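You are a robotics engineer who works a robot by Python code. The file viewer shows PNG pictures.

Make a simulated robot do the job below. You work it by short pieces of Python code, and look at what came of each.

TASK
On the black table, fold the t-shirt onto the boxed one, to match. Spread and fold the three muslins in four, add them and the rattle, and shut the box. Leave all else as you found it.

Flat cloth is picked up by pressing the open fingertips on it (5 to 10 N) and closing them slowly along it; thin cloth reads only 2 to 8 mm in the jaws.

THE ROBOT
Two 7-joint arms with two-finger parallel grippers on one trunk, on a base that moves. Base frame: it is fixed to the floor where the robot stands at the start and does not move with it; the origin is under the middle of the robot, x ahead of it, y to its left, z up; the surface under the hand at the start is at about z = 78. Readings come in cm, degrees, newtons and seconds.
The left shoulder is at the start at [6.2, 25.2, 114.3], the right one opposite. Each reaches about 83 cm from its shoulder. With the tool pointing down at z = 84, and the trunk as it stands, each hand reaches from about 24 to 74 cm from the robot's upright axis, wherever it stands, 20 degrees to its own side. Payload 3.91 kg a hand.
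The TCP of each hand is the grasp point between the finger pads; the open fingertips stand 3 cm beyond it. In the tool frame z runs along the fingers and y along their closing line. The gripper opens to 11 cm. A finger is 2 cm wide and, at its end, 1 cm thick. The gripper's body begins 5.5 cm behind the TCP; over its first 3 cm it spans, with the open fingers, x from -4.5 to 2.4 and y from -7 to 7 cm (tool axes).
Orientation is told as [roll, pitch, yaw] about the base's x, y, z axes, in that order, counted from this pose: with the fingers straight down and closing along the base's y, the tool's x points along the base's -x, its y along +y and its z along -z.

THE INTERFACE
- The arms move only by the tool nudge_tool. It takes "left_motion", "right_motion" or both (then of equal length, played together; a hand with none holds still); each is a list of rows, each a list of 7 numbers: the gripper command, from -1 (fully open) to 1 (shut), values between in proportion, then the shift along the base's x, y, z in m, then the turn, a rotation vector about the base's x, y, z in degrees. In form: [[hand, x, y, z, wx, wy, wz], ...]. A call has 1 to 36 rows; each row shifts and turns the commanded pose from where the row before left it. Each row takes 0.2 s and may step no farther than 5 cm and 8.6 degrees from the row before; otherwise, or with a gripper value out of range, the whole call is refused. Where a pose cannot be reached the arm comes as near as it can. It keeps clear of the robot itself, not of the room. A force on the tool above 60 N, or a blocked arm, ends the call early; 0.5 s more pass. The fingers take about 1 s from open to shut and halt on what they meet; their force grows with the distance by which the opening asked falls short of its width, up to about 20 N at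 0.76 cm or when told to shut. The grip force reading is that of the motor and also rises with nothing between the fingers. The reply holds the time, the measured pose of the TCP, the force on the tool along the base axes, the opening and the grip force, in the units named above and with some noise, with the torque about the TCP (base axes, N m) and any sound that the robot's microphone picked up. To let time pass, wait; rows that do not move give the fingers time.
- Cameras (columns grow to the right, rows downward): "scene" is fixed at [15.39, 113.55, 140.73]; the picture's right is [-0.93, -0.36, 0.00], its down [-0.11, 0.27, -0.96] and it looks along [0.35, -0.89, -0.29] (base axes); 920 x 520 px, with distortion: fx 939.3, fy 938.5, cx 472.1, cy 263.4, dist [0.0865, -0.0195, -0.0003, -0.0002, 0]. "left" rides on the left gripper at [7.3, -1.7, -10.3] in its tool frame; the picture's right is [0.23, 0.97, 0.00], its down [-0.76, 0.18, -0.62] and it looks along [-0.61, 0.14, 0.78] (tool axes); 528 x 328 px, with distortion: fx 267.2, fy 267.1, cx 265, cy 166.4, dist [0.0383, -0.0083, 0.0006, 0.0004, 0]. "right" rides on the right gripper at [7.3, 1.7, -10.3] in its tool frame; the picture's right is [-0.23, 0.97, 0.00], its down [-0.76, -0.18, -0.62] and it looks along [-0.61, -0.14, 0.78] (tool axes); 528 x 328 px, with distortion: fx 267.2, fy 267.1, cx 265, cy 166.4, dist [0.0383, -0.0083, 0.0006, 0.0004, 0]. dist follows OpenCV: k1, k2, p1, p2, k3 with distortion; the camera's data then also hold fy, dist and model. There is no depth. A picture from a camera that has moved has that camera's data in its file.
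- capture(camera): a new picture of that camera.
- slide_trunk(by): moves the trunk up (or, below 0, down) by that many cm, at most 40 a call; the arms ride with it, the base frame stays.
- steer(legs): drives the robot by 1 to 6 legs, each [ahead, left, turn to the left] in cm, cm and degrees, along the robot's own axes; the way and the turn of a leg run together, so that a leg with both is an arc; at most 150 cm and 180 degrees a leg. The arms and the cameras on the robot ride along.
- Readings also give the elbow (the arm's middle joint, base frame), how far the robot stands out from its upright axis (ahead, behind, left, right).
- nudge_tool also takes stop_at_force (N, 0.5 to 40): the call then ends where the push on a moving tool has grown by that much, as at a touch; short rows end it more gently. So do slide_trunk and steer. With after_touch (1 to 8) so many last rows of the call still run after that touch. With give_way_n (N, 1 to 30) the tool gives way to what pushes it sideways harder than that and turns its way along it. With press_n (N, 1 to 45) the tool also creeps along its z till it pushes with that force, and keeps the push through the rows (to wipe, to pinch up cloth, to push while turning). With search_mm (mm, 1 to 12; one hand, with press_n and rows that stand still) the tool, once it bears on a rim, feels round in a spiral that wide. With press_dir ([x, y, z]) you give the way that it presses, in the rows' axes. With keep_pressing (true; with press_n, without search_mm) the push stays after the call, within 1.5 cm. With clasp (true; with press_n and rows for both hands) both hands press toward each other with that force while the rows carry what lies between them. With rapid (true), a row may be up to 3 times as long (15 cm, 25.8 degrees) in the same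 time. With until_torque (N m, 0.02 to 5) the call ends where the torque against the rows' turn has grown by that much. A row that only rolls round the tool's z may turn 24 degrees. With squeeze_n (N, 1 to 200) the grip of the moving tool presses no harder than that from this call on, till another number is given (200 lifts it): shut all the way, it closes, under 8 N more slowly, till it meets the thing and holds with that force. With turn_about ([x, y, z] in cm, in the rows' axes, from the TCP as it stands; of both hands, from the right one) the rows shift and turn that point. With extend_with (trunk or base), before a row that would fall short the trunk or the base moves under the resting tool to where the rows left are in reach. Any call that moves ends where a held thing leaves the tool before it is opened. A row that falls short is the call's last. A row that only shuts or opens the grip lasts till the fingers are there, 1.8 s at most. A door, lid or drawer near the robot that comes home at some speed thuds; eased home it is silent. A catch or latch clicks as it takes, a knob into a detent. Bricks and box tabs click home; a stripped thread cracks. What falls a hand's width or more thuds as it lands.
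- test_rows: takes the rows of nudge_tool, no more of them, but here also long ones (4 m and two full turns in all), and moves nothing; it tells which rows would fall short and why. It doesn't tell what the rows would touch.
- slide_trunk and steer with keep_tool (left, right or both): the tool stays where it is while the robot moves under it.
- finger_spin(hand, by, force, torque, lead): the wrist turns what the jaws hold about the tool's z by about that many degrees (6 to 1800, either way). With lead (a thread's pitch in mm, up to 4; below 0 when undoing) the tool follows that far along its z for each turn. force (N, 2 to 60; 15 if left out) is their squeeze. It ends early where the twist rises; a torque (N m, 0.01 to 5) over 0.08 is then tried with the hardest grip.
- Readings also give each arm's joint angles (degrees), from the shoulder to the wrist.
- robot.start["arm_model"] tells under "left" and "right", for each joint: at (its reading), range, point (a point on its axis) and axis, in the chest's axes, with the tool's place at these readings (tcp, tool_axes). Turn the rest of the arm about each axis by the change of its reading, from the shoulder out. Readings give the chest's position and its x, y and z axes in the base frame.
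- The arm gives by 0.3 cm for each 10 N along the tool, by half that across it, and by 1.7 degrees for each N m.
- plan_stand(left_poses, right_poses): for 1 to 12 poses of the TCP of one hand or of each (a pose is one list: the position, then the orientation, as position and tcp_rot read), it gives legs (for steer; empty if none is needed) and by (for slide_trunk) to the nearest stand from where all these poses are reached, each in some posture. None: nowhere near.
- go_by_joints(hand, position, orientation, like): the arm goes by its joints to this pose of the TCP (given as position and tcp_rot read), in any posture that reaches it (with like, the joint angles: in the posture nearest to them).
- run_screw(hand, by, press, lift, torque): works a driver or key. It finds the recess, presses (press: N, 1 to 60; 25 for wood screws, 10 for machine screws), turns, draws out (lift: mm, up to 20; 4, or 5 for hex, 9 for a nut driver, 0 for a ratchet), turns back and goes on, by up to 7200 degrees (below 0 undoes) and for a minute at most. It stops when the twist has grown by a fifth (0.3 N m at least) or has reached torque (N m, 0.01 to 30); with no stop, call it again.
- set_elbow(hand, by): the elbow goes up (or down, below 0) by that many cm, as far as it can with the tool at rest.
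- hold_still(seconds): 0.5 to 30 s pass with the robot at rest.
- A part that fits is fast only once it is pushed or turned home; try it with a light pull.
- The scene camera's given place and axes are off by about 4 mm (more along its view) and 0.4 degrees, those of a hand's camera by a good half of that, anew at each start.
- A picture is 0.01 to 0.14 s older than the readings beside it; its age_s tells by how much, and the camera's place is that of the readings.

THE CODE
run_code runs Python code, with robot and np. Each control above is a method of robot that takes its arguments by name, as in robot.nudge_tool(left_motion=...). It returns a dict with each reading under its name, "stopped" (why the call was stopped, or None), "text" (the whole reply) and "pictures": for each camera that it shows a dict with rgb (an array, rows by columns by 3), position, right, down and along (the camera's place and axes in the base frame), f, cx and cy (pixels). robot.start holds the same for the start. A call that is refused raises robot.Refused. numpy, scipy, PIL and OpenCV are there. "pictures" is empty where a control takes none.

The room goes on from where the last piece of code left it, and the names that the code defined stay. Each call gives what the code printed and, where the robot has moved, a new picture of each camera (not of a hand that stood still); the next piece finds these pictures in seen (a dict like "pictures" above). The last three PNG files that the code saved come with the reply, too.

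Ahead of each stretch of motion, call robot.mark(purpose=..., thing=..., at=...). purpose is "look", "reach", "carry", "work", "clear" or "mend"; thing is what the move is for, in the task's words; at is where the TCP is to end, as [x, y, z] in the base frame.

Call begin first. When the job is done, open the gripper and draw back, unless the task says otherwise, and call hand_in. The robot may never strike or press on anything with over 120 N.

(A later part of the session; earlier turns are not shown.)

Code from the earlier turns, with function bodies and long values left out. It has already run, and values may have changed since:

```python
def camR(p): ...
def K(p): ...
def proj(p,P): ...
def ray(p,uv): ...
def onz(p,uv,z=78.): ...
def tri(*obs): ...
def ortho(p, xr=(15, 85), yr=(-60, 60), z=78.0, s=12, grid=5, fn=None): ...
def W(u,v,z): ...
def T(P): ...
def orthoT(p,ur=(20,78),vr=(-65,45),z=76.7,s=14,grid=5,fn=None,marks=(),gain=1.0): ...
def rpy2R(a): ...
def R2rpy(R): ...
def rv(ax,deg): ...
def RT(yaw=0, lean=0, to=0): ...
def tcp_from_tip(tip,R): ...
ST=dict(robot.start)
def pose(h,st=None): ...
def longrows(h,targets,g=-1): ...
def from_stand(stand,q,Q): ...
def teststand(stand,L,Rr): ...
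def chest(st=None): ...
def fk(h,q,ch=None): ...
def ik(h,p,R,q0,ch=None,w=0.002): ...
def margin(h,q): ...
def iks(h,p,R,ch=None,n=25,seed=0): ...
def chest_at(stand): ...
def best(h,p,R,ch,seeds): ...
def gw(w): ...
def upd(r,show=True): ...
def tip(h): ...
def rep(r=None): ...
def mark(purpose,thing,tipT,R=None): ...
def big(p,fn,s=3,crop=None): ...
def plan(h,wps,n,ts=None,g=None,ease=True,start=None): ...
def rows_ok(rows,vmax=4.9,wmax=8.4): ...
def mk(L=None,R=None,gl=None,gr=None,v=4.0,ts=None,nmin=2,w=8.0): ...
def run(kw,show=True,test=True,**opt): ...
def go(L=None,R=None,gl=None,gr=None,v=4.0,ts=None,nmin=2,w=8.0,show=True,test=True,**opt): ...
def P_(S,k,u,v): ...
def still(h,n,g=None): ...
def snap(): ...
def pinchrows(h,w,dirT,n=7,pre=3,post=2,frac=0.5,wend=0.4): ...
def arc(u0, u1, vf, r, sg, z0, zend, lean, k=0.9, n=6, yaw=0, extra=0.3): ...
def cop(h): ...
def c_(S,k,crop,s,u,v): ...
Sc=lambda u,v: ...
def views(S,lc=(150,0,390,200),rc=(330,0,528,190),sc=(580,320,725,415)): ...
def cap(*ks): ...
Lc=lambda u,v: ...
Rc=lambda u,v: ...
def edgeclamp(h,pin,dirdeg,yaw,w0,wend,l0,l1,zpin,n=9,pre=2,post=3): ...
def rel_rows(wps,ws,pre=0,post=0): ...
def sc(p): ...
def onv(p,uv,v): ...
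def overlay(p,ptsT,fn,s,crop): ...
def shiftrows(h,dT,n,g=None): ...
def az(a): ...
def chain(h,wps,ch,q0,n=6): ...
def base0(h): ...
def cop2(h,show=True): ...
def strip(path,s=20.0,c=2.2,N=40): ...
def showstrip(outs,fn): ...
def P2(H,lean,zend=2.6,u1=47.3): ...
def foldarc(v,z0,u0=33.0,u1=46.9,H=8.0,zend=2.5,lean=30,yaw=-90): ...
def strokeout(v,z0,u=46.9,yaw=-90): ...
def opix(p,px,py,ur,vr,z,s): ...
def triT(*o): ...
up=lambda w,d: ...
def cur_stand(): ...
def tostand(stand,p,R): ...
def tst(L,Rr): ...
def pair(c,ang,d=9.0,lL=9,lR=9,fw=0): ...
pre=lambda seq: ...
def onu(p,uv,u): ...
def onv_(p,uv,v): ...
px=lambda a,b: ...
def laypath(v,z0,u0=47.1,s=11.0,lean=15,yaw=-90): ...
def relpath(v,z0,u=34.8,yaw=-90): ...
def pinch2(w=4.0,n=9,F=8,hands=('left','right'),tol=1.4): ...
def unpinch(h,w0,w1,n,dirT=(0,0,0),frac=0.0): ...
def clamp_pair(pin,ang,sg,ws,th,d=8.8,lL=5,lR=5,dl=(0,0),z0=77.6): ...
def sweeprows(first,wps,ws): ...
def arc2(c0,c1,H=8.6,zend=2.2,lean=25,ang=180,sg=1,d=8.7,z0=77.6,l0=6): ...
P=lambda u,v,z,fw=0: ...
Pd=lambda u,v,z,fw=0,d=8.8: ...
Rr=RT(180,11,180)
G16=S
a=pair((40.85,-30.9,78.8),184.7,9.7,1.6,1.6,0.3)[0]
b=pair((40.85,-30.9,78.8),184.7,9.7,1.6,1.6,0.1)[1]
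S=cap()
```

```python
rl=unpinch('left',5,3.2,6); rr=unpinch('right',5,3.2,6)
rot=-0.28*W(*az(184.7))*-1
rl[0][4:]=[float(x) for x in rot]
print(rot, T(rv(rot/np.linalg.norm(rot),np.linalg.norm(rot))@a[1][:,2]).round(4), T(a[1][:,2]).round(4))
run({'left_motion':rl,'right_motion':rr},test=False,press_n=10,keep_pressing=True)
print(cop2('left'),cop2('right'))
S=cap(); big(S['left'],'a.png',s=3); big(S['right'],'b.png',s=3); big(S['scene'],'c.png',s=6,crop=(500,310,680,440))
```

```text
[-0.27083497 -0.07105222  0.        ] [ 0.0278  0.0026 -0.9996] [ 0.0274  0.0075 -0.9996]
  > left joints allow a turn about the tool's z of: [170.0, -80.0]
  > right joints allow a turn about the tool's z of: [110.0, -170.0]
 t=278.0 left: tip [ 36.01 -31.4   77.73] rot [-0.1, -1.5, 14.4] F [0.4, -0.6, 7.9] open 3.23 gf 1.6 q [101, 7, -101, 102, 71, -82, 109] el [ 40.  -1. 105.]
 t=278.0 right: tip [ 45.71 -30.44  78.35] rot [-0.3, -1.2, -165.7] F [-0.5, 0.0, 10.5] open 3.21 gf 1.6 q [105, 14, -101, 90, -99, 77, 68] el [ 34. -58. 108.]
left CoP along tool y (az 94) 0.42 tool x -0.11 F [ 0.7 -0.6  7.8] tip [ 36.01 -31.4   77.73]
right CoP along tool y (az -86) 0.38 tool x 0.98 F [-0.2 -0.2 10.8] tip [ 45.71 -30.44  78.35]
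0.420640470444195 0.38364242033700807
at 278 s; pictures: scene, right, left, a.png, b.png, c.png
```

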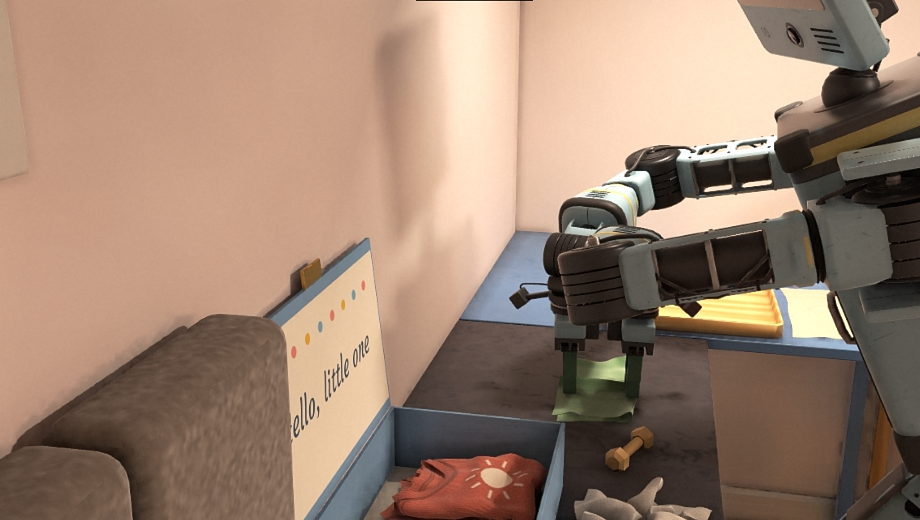

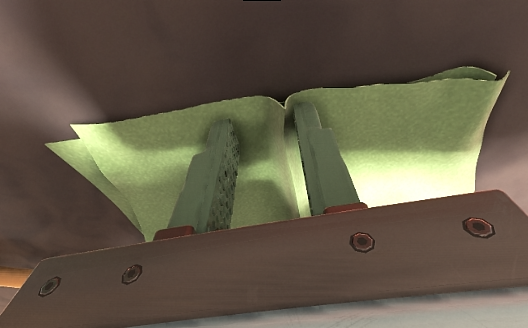

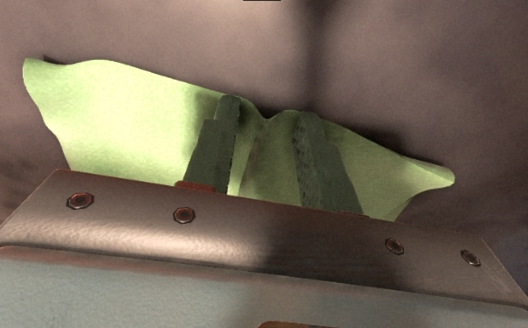

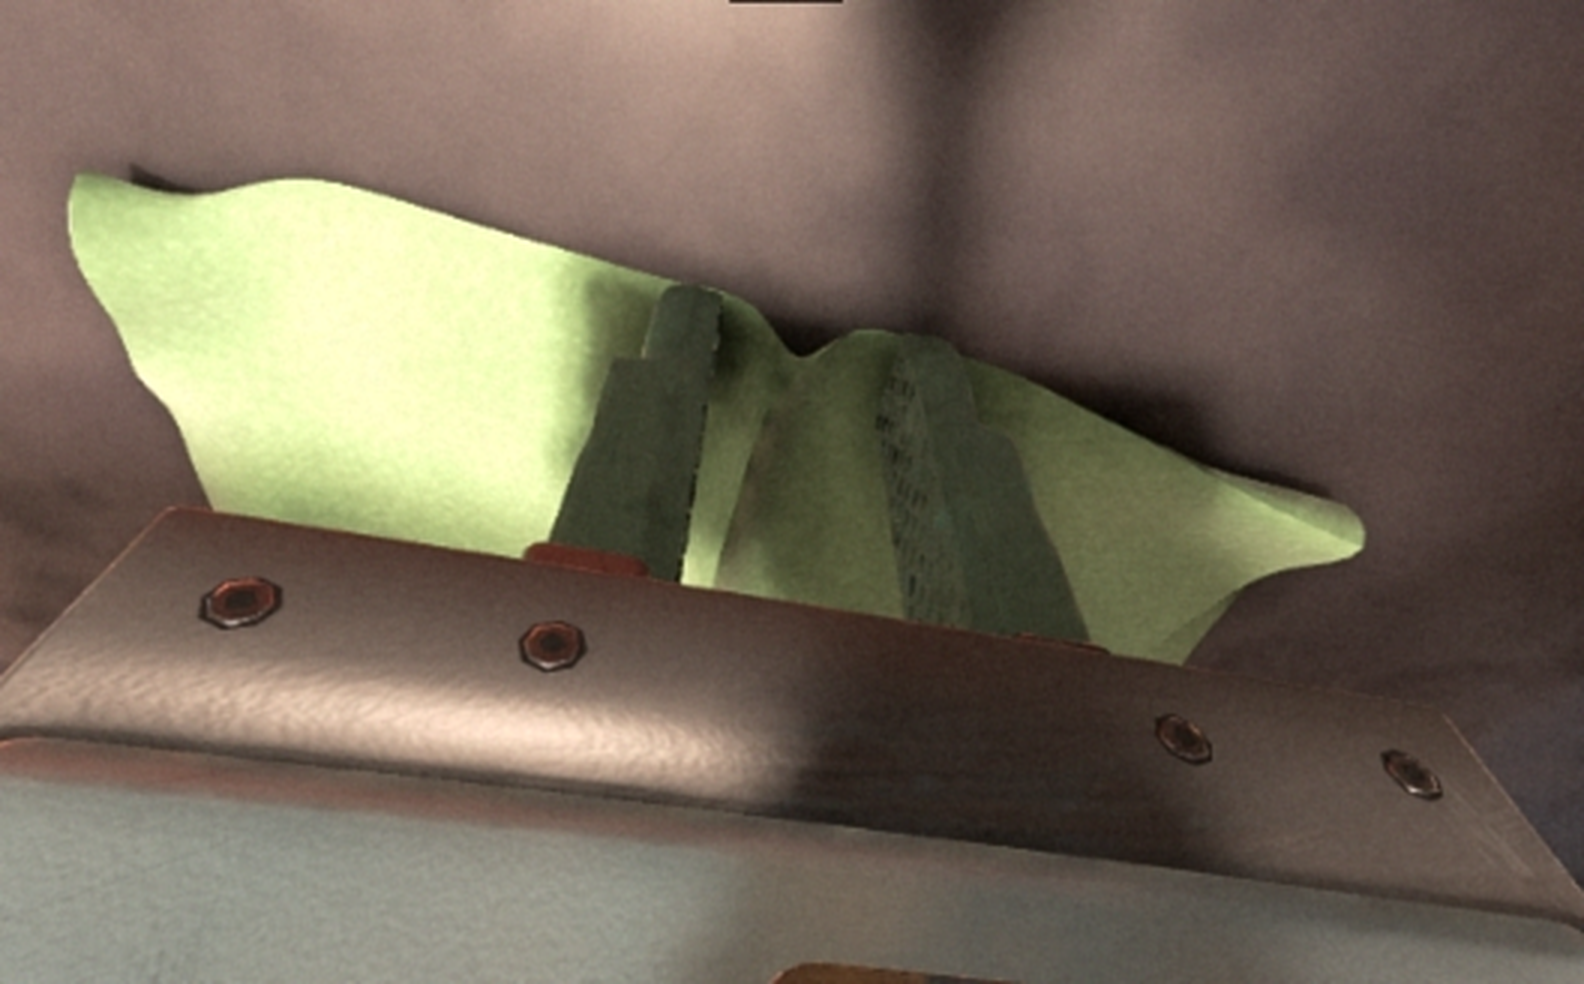

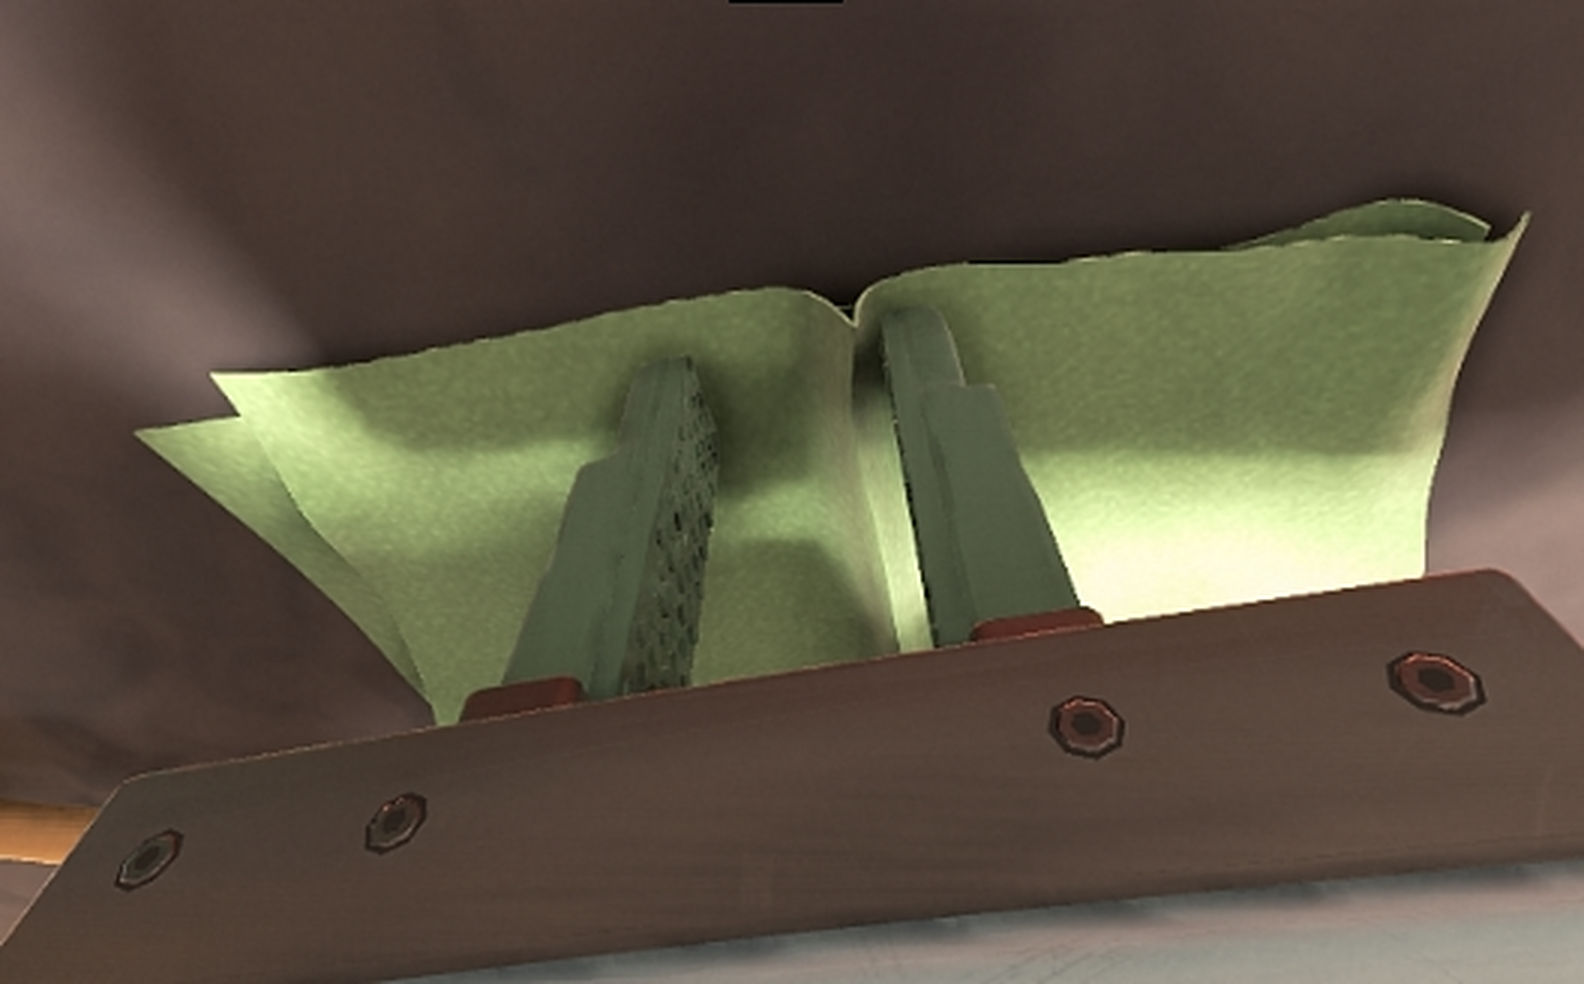

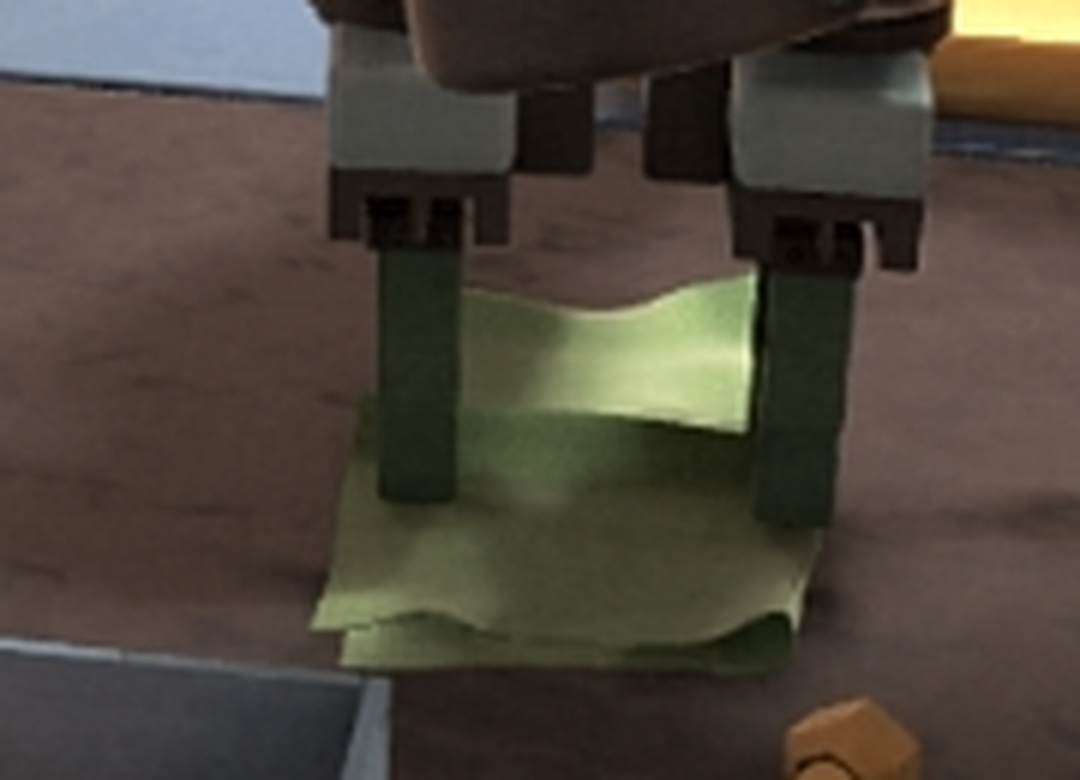

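```python
def closerows(h,w0,n): return unpinch(h,w0,1.3,n)+[[1.,0,0,0,0,0,0] for _ in range(5)]
run({h+'_motion':closerows(h,3.2,6) for h in('left','right')},test=False,press_n=10)
S=cap(); big(S['left'],'a.png',s=3); big(S['right'],'b.png',s=3); big(S['scene'],'c.png',s=6,crop=(500,310,680,440))
```

```text
> left joints allow a turn about the tool's z of: [170.0, -80.0]
  > right joints allow a turn about the tool's z of: [110.0, -170.0]
 t=286.4 left: tip [ 36.04 -31.44  77.73] rot [-0.1, -1.7, 14.4] F [0.3, -0.5, 8.4] open 0.61 gf 4.5 q [101, 7, -100, 102, 71, -82, 109] el [ 40.  -1. 105.]
 t=286.4 right: tip [ 45.71 -30.39  78.35] rot [-0.4, -1.1, -165.6] F [-0.9, 0.0, 12.1] open 0.41 gf 2.6 q [105, 14, -100, 90, -100, 77, 68] el [ 34. -58. 108.]
at 286 s; pictures: scene, right, left, a.png, b.png, c.png
```

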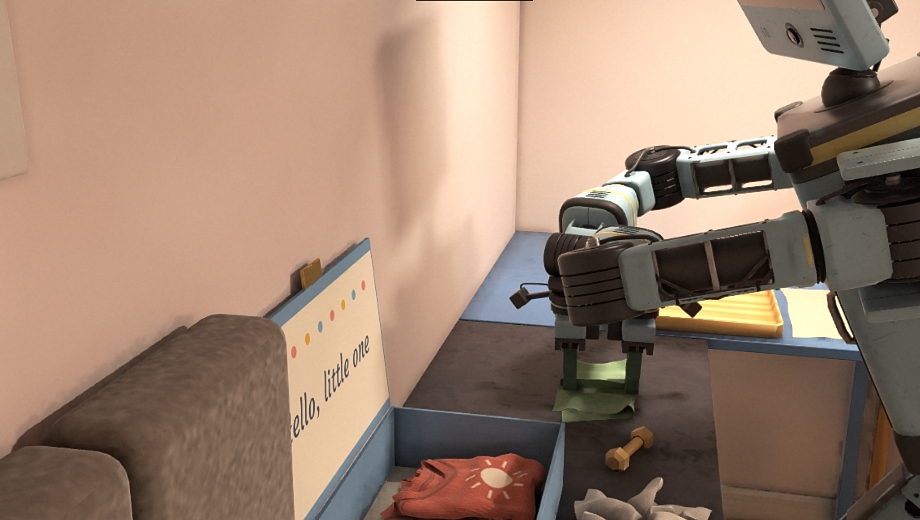

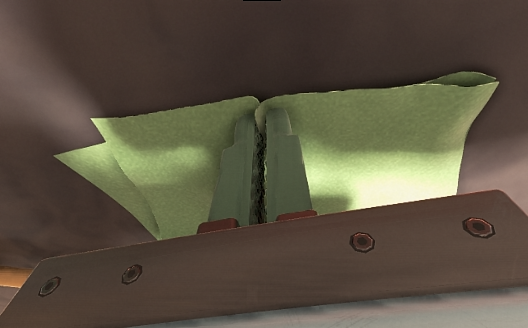

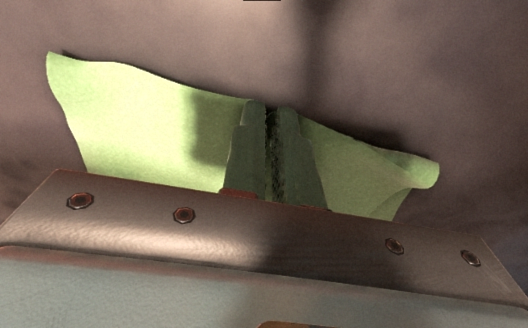

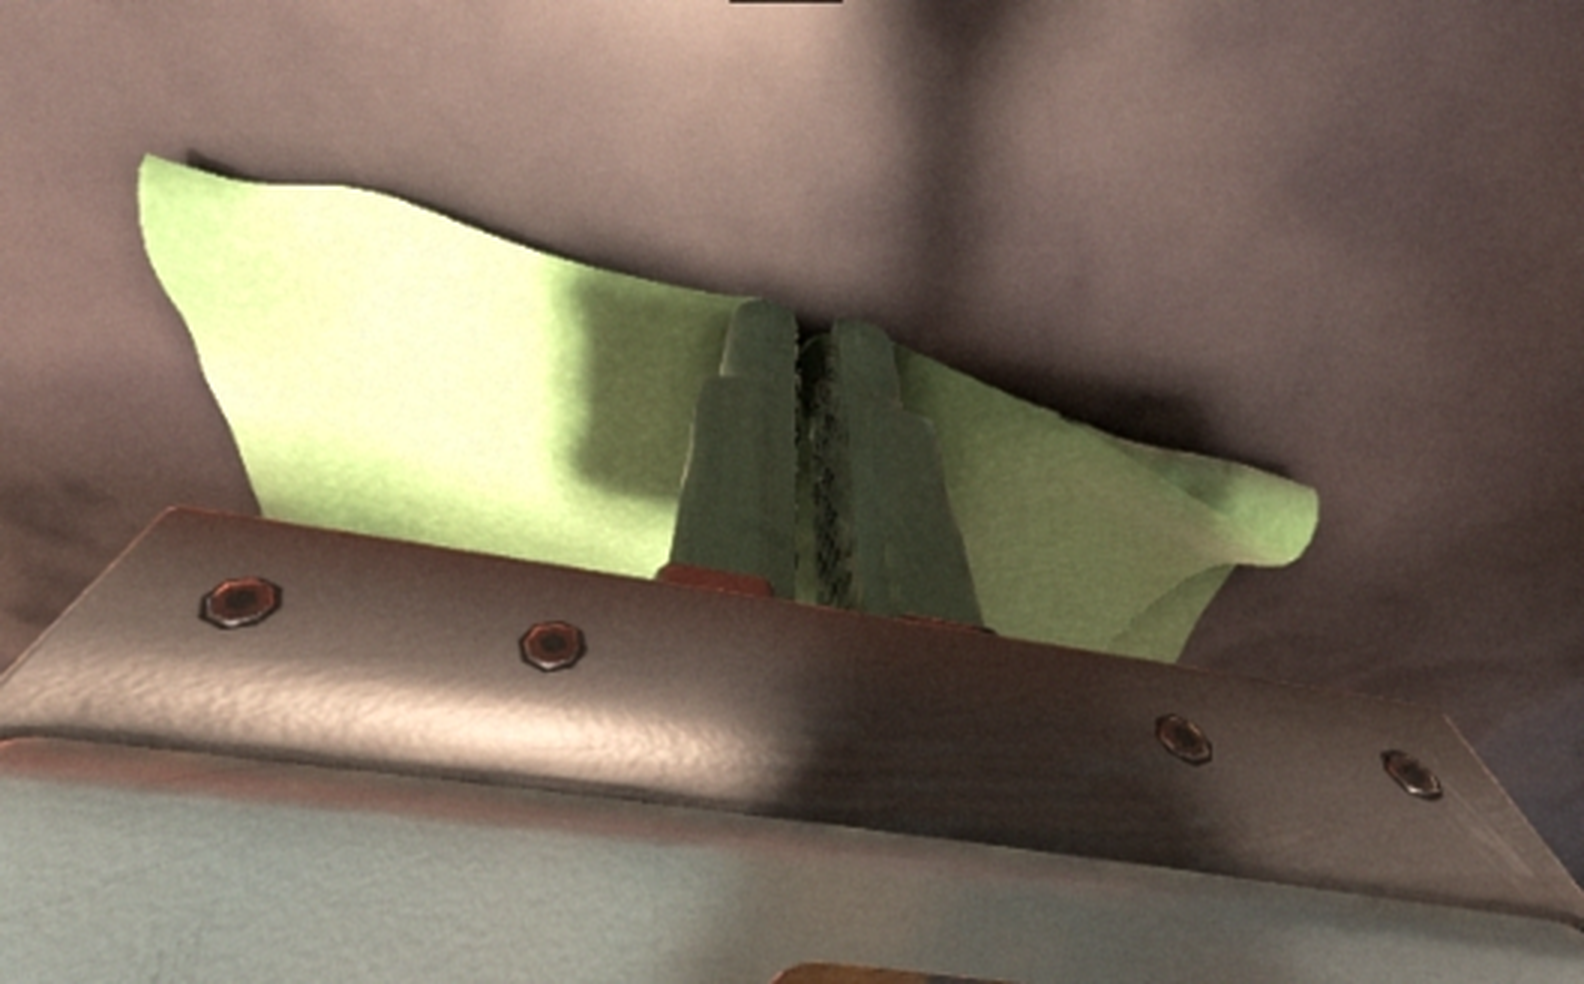

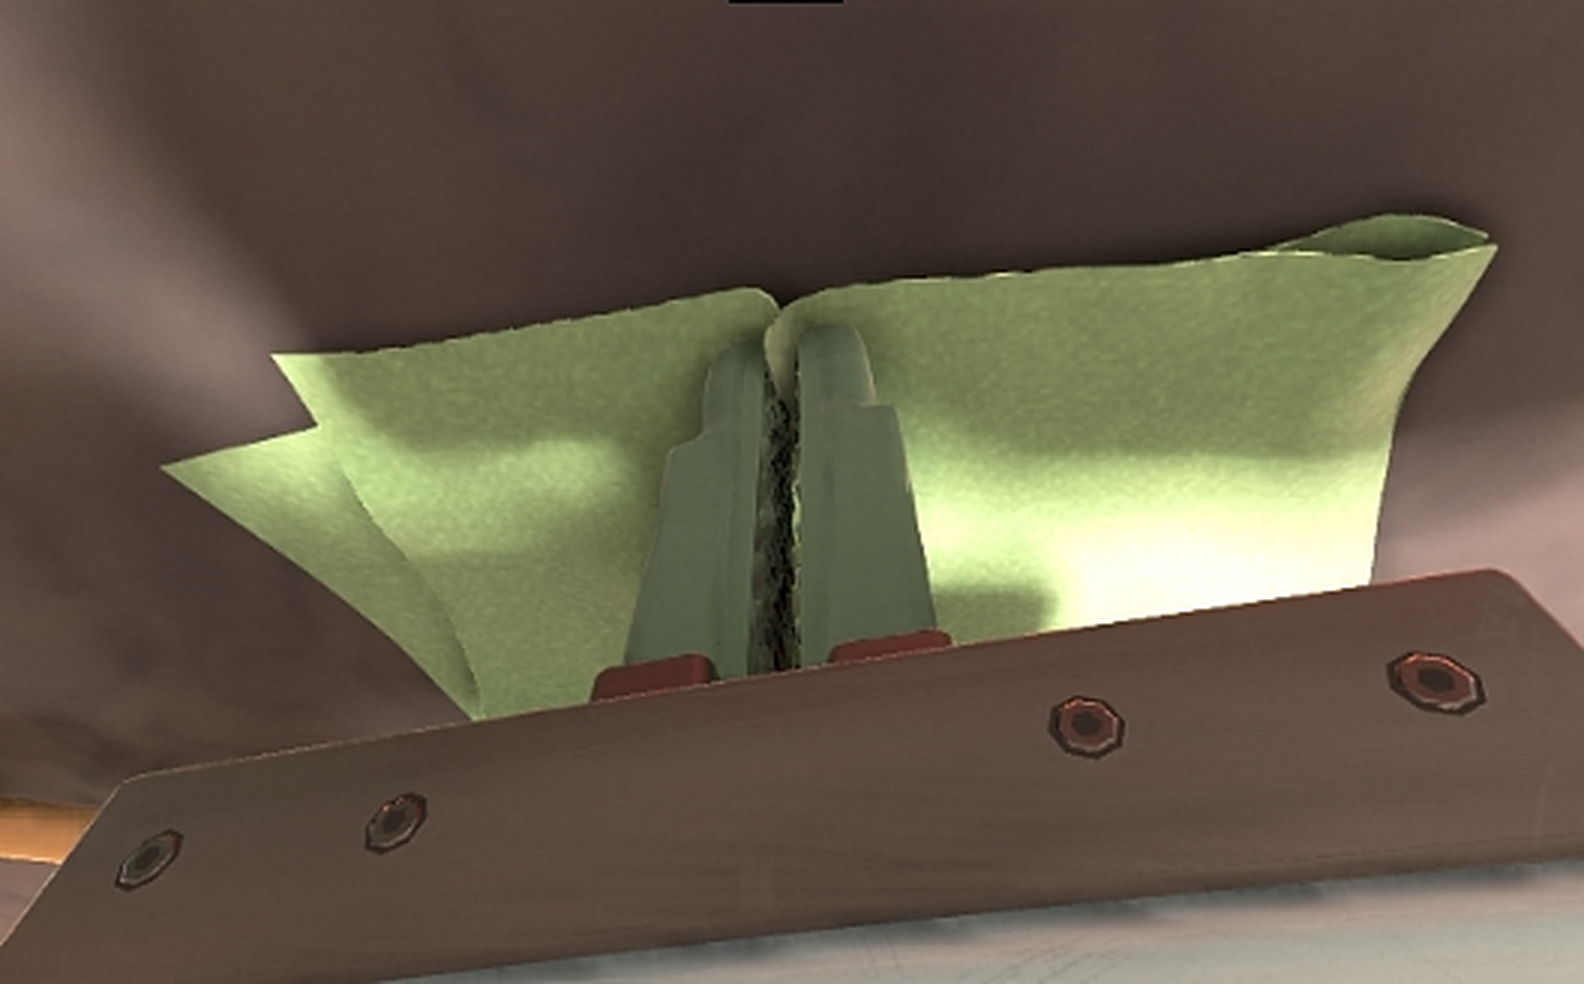

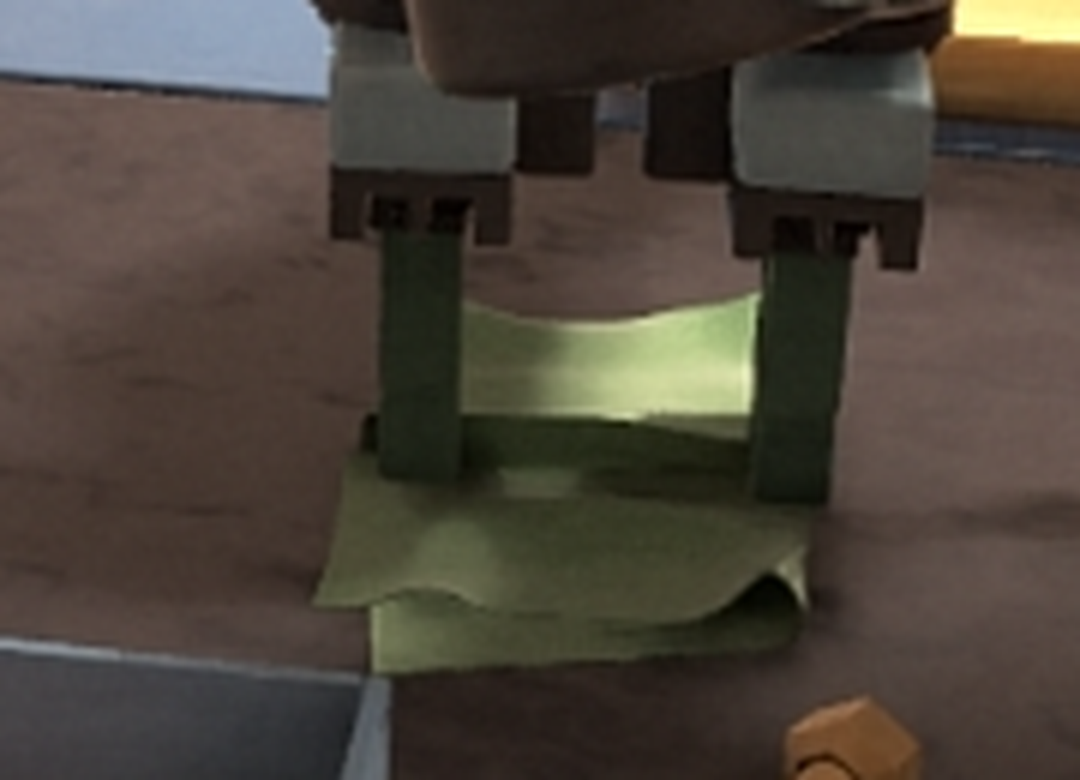

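```python
ps=[pair((40.85,-30.9,79.0),184.7,9.7,1.8,1.8),pair((41.2,-30.7,84),184,9.6,3,3),pair((42,-30,91),180,9.55,4,4)]
mark('work','green muslin',ps[-1][0][0],ps[-1][0][1])
go(L=[p[0] for p in ps],R=[p[1] for p in ps],ts=[0.3,0.65,1],v=2.2)
S=cap(); big(S['left'],'a.png',s=5,crop=(170,0,370,160)); big(S['right'],'b.png',s=5,crop=(170,0,370,160)); big(S['scene'],'c.png',s=7,crop=(530,290,670,430))
```

```text
> left joints allow a turn about the tool's z of: [270.0, -70.0]
  > right joints allow a turn about the tool's z of: [100.0, -240.0]
 t=289.3 left: tip [ 37.21 -29.94  90.58] rot [0.3, -3.7, 10.4] F [0.1, -0.1, -0.1] open 0.19 gf 19.9 q [112, 10, -90, 110, 83, -92, 106] el [ 41.   0. 112.]
 t=289.3 right: tip [ 46.74 -30.09  91.07] rot [0.3, -4.4, -169.9] F [-1.0, 0.1, -0.5] open 0.22 gf 20.5 q [115, 14, -92, 90, -87, 90, 70] el [ 35. -58. 114.]
at 290 s; pictures: scene, right, left, a.png, b.png, c.png
```

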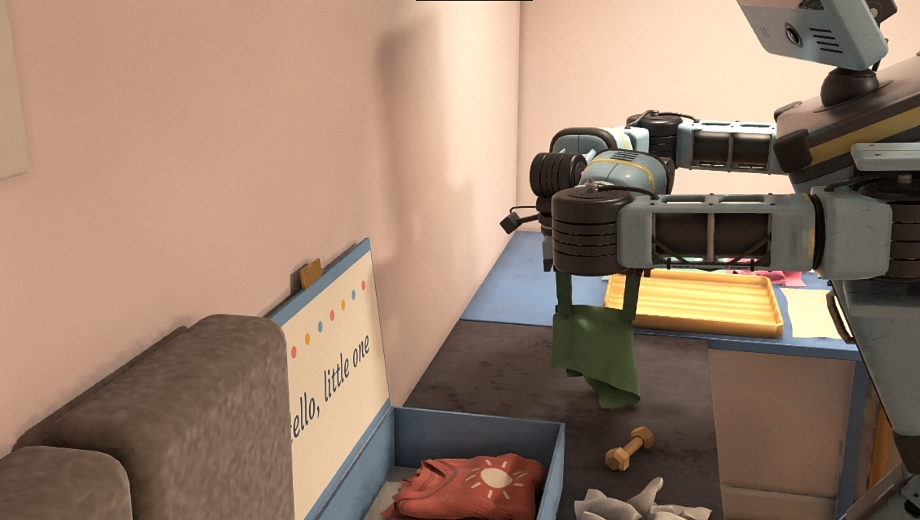

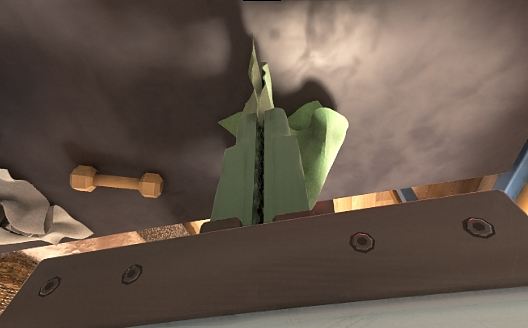

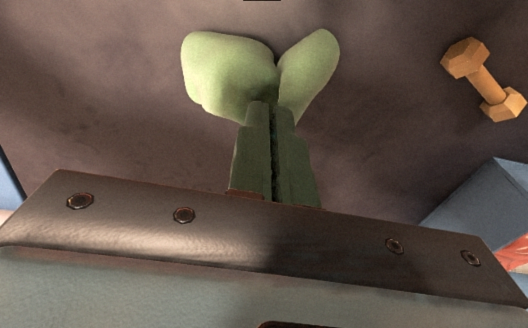

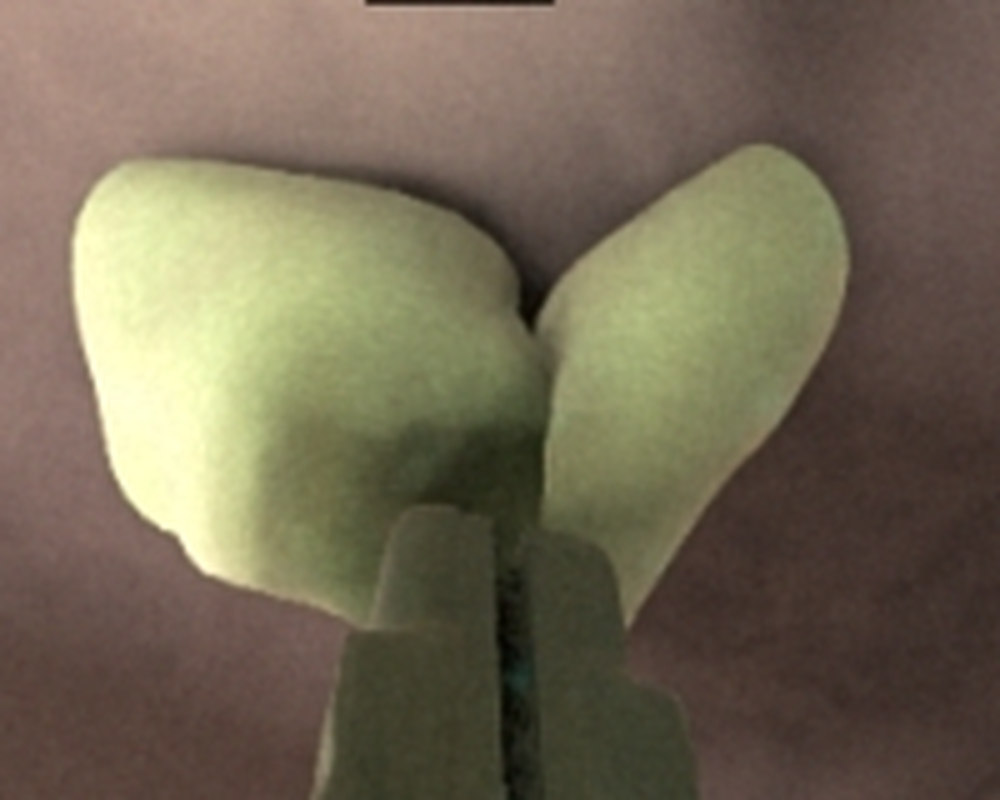

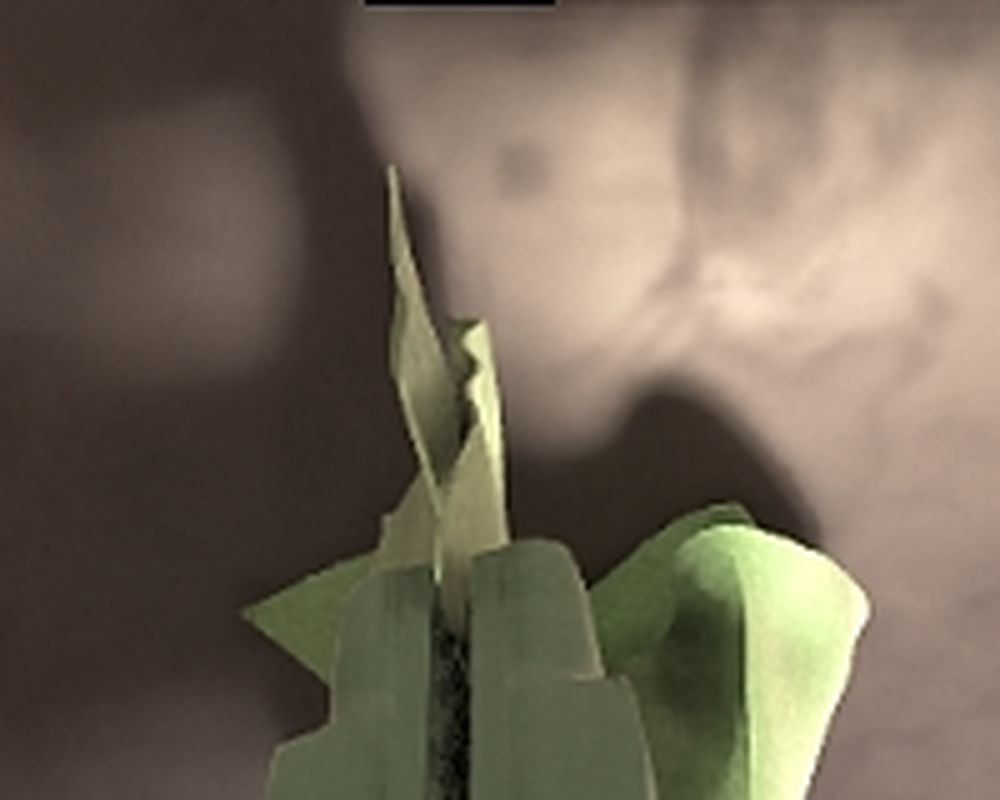

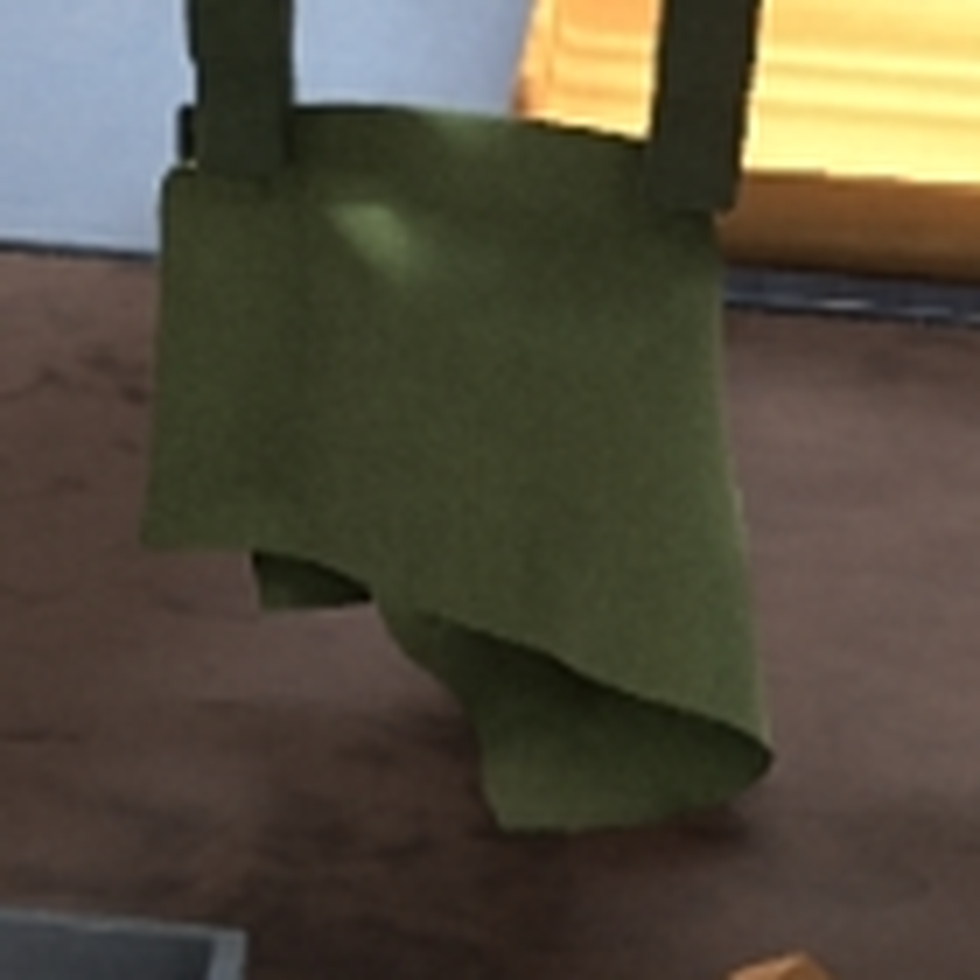

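```python
mark('mend','green muslin',(29.5,-31,81),RT(-180))
go(L=[((37,-29.9,91),RT(0,4,0)),((35,-24,96),RT(-10)),((37,-12,95),RT(-45)),((43,-12,91),RT(-85))],ts=[0.15,0.4,0.7,1],gl=[(0,0),(0.15,3),(0.4,4),(1,4)],v=3.5,nmin=14,show=False)
go(R=[((40,-30.5,92),RT(-180,2,180)),((33,-31,87.5),RT(-180)),((29.5,-31,81.5),RT(-180))],v=2.2)
S=cap(); G17=S
orthoT(S['left'],ur=(22,56),vr=(-46,-12),z=77.8,s=28,grid=2,fn='a.png')
big(S['right'],'b.png',s=2)
big(S['scene'],'c.png',s=6,crop=(540,310,720,440))
```

```text
> right joints allow a turn about the tool's z of: [80.0, -280.0]
 t=297.7 left: tip [ 43.01 -11.99  90.99] rot [-0.2, -0.1, -75.1] F [-0.5, 0.0, 0.3] open 3.83 gf 0.0 q [109, 42, -85, 120, 86, -93, -2] el [ 37.  18. 112.]
 t=297.7 right: tip [ 29.49 -31.04  81.44] rot [0.0, -0.2, -170.0] F [-0.4, 0.1, -0.4] open 0.22 gf 20.0 q [107, 20, -104, 126, -107, 82, 103] el [ 33. -61. 109.]
at 298 s; pictures: scene, right, left, a.png, b.png, c.png
```

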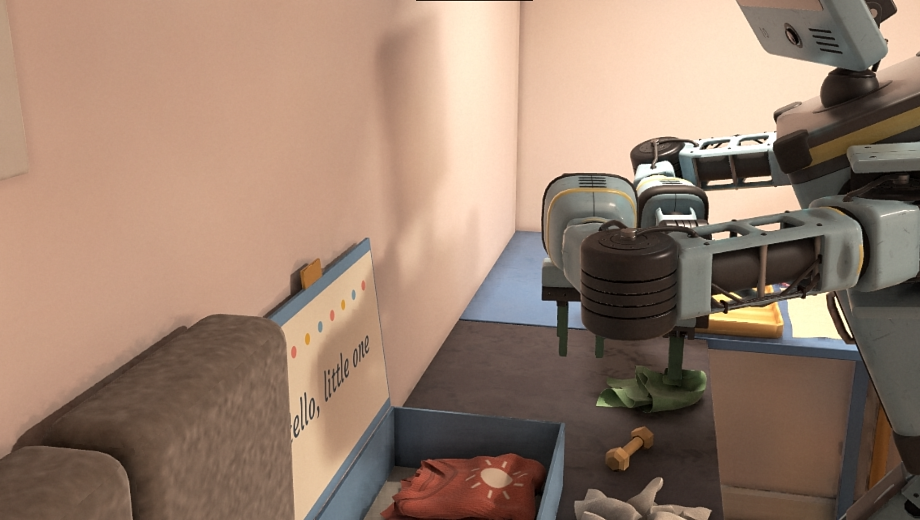

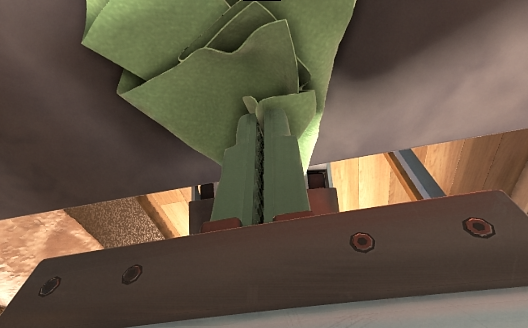

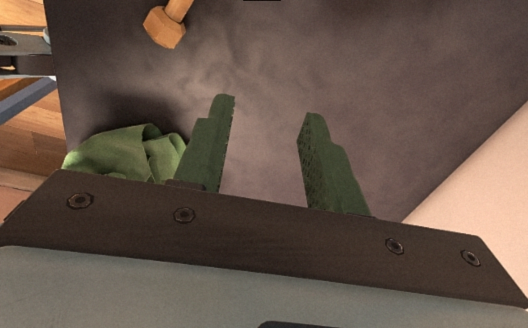

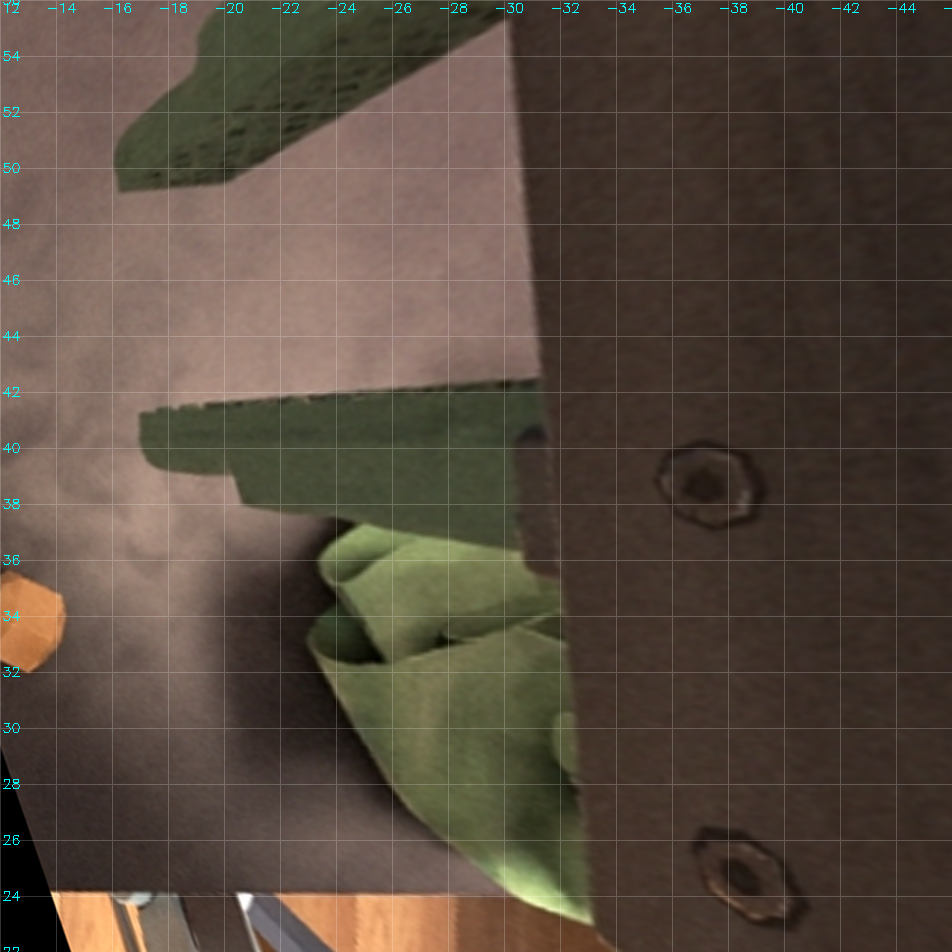

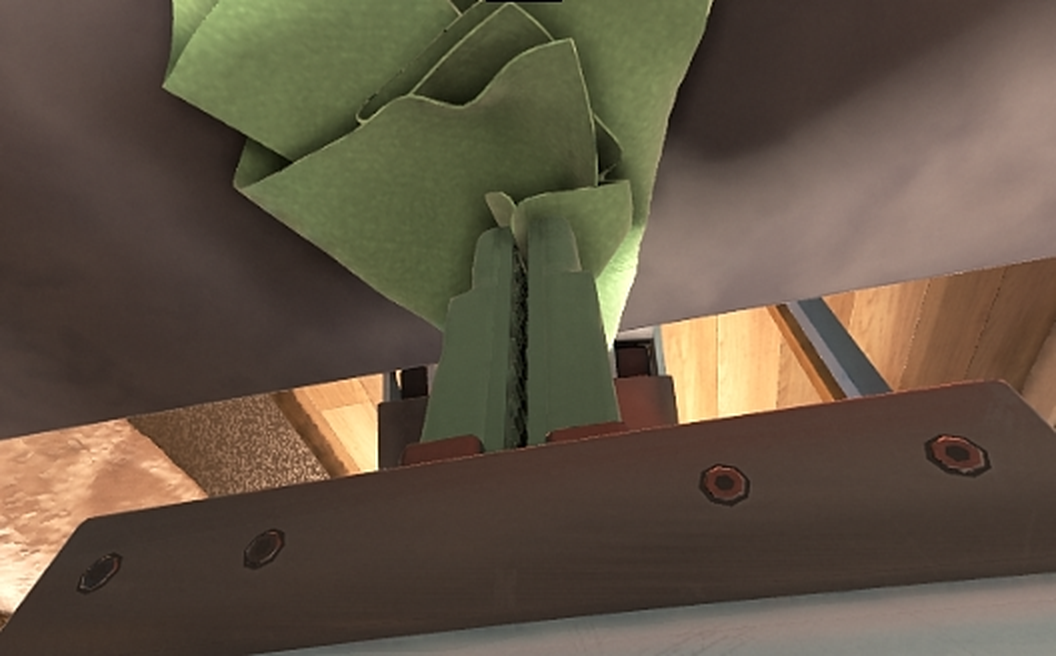

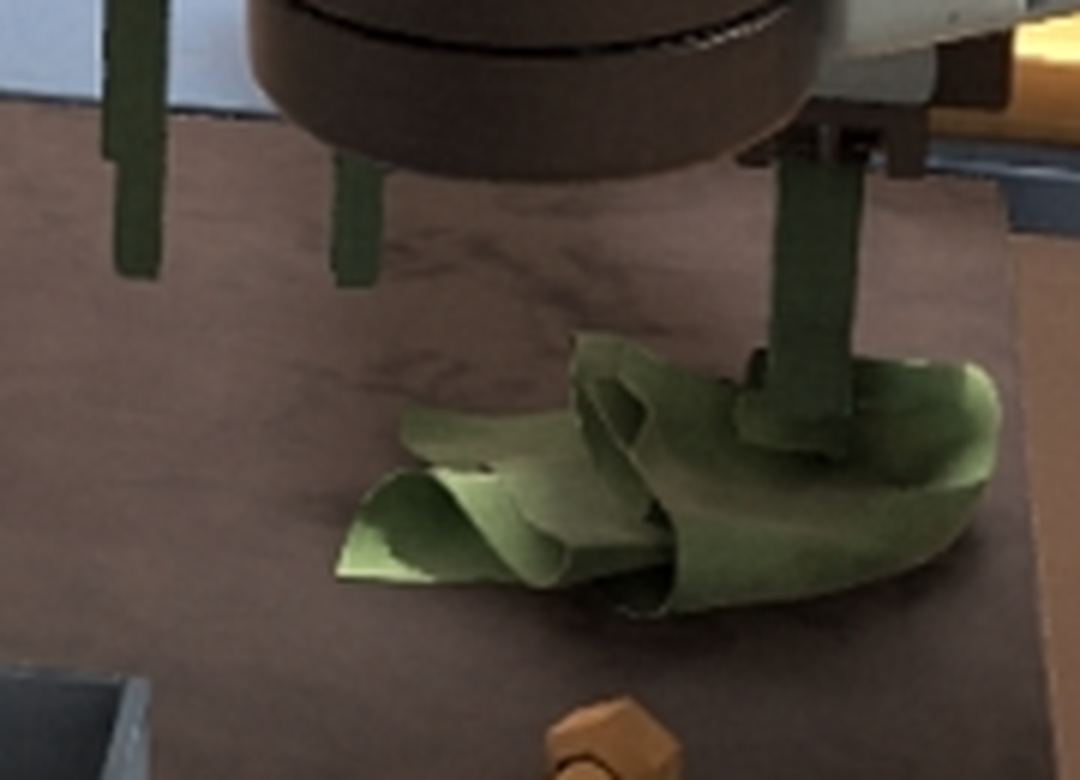

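```python
mark('mend','green muslin',(33,-32,107),RT(-180))
go(R=[((32,-31.5,94),RT(-180)),((33,-32,107),RT(-180))],L=[((43,-8,93),RT(-88)),((43,-4,96),RT(-90))],v=3.2)
S=cap(); G18=S
big(S['right'],'b.png',s=4,crop=(130,0,400,200))
big(S['scene'],'c.png',s=4,crop=(540,170,760,440))
```

```text
> left joints allow a turn about the tool's z of: [150.0, -190.0]
  > right joints allow a turn about the tool's z of: [100.0, -270.0]
 t=300.3 left: tip [42.99 -3.97 96.07] rot [0.2, -0.2, -80.0] F [-0.3, 0.2, -0.4] open 3.83 gf 0.1 q [113, 56, -80, 124, 93, -97, -16] el [ 32.  24. 114.]
 t=300.3 right: tip [ 33.04 -31.98 107.02] rot [0.1, 0.0, -169.9] F [-0.4, 0.2, -0.7] open 0.22 gf 19.9 q [131, 22, -77, 119, -69, 99, 94] el [ 32. -62. 123.]
at 301 s; pictures: scene, right, left, b.png, c.png
```

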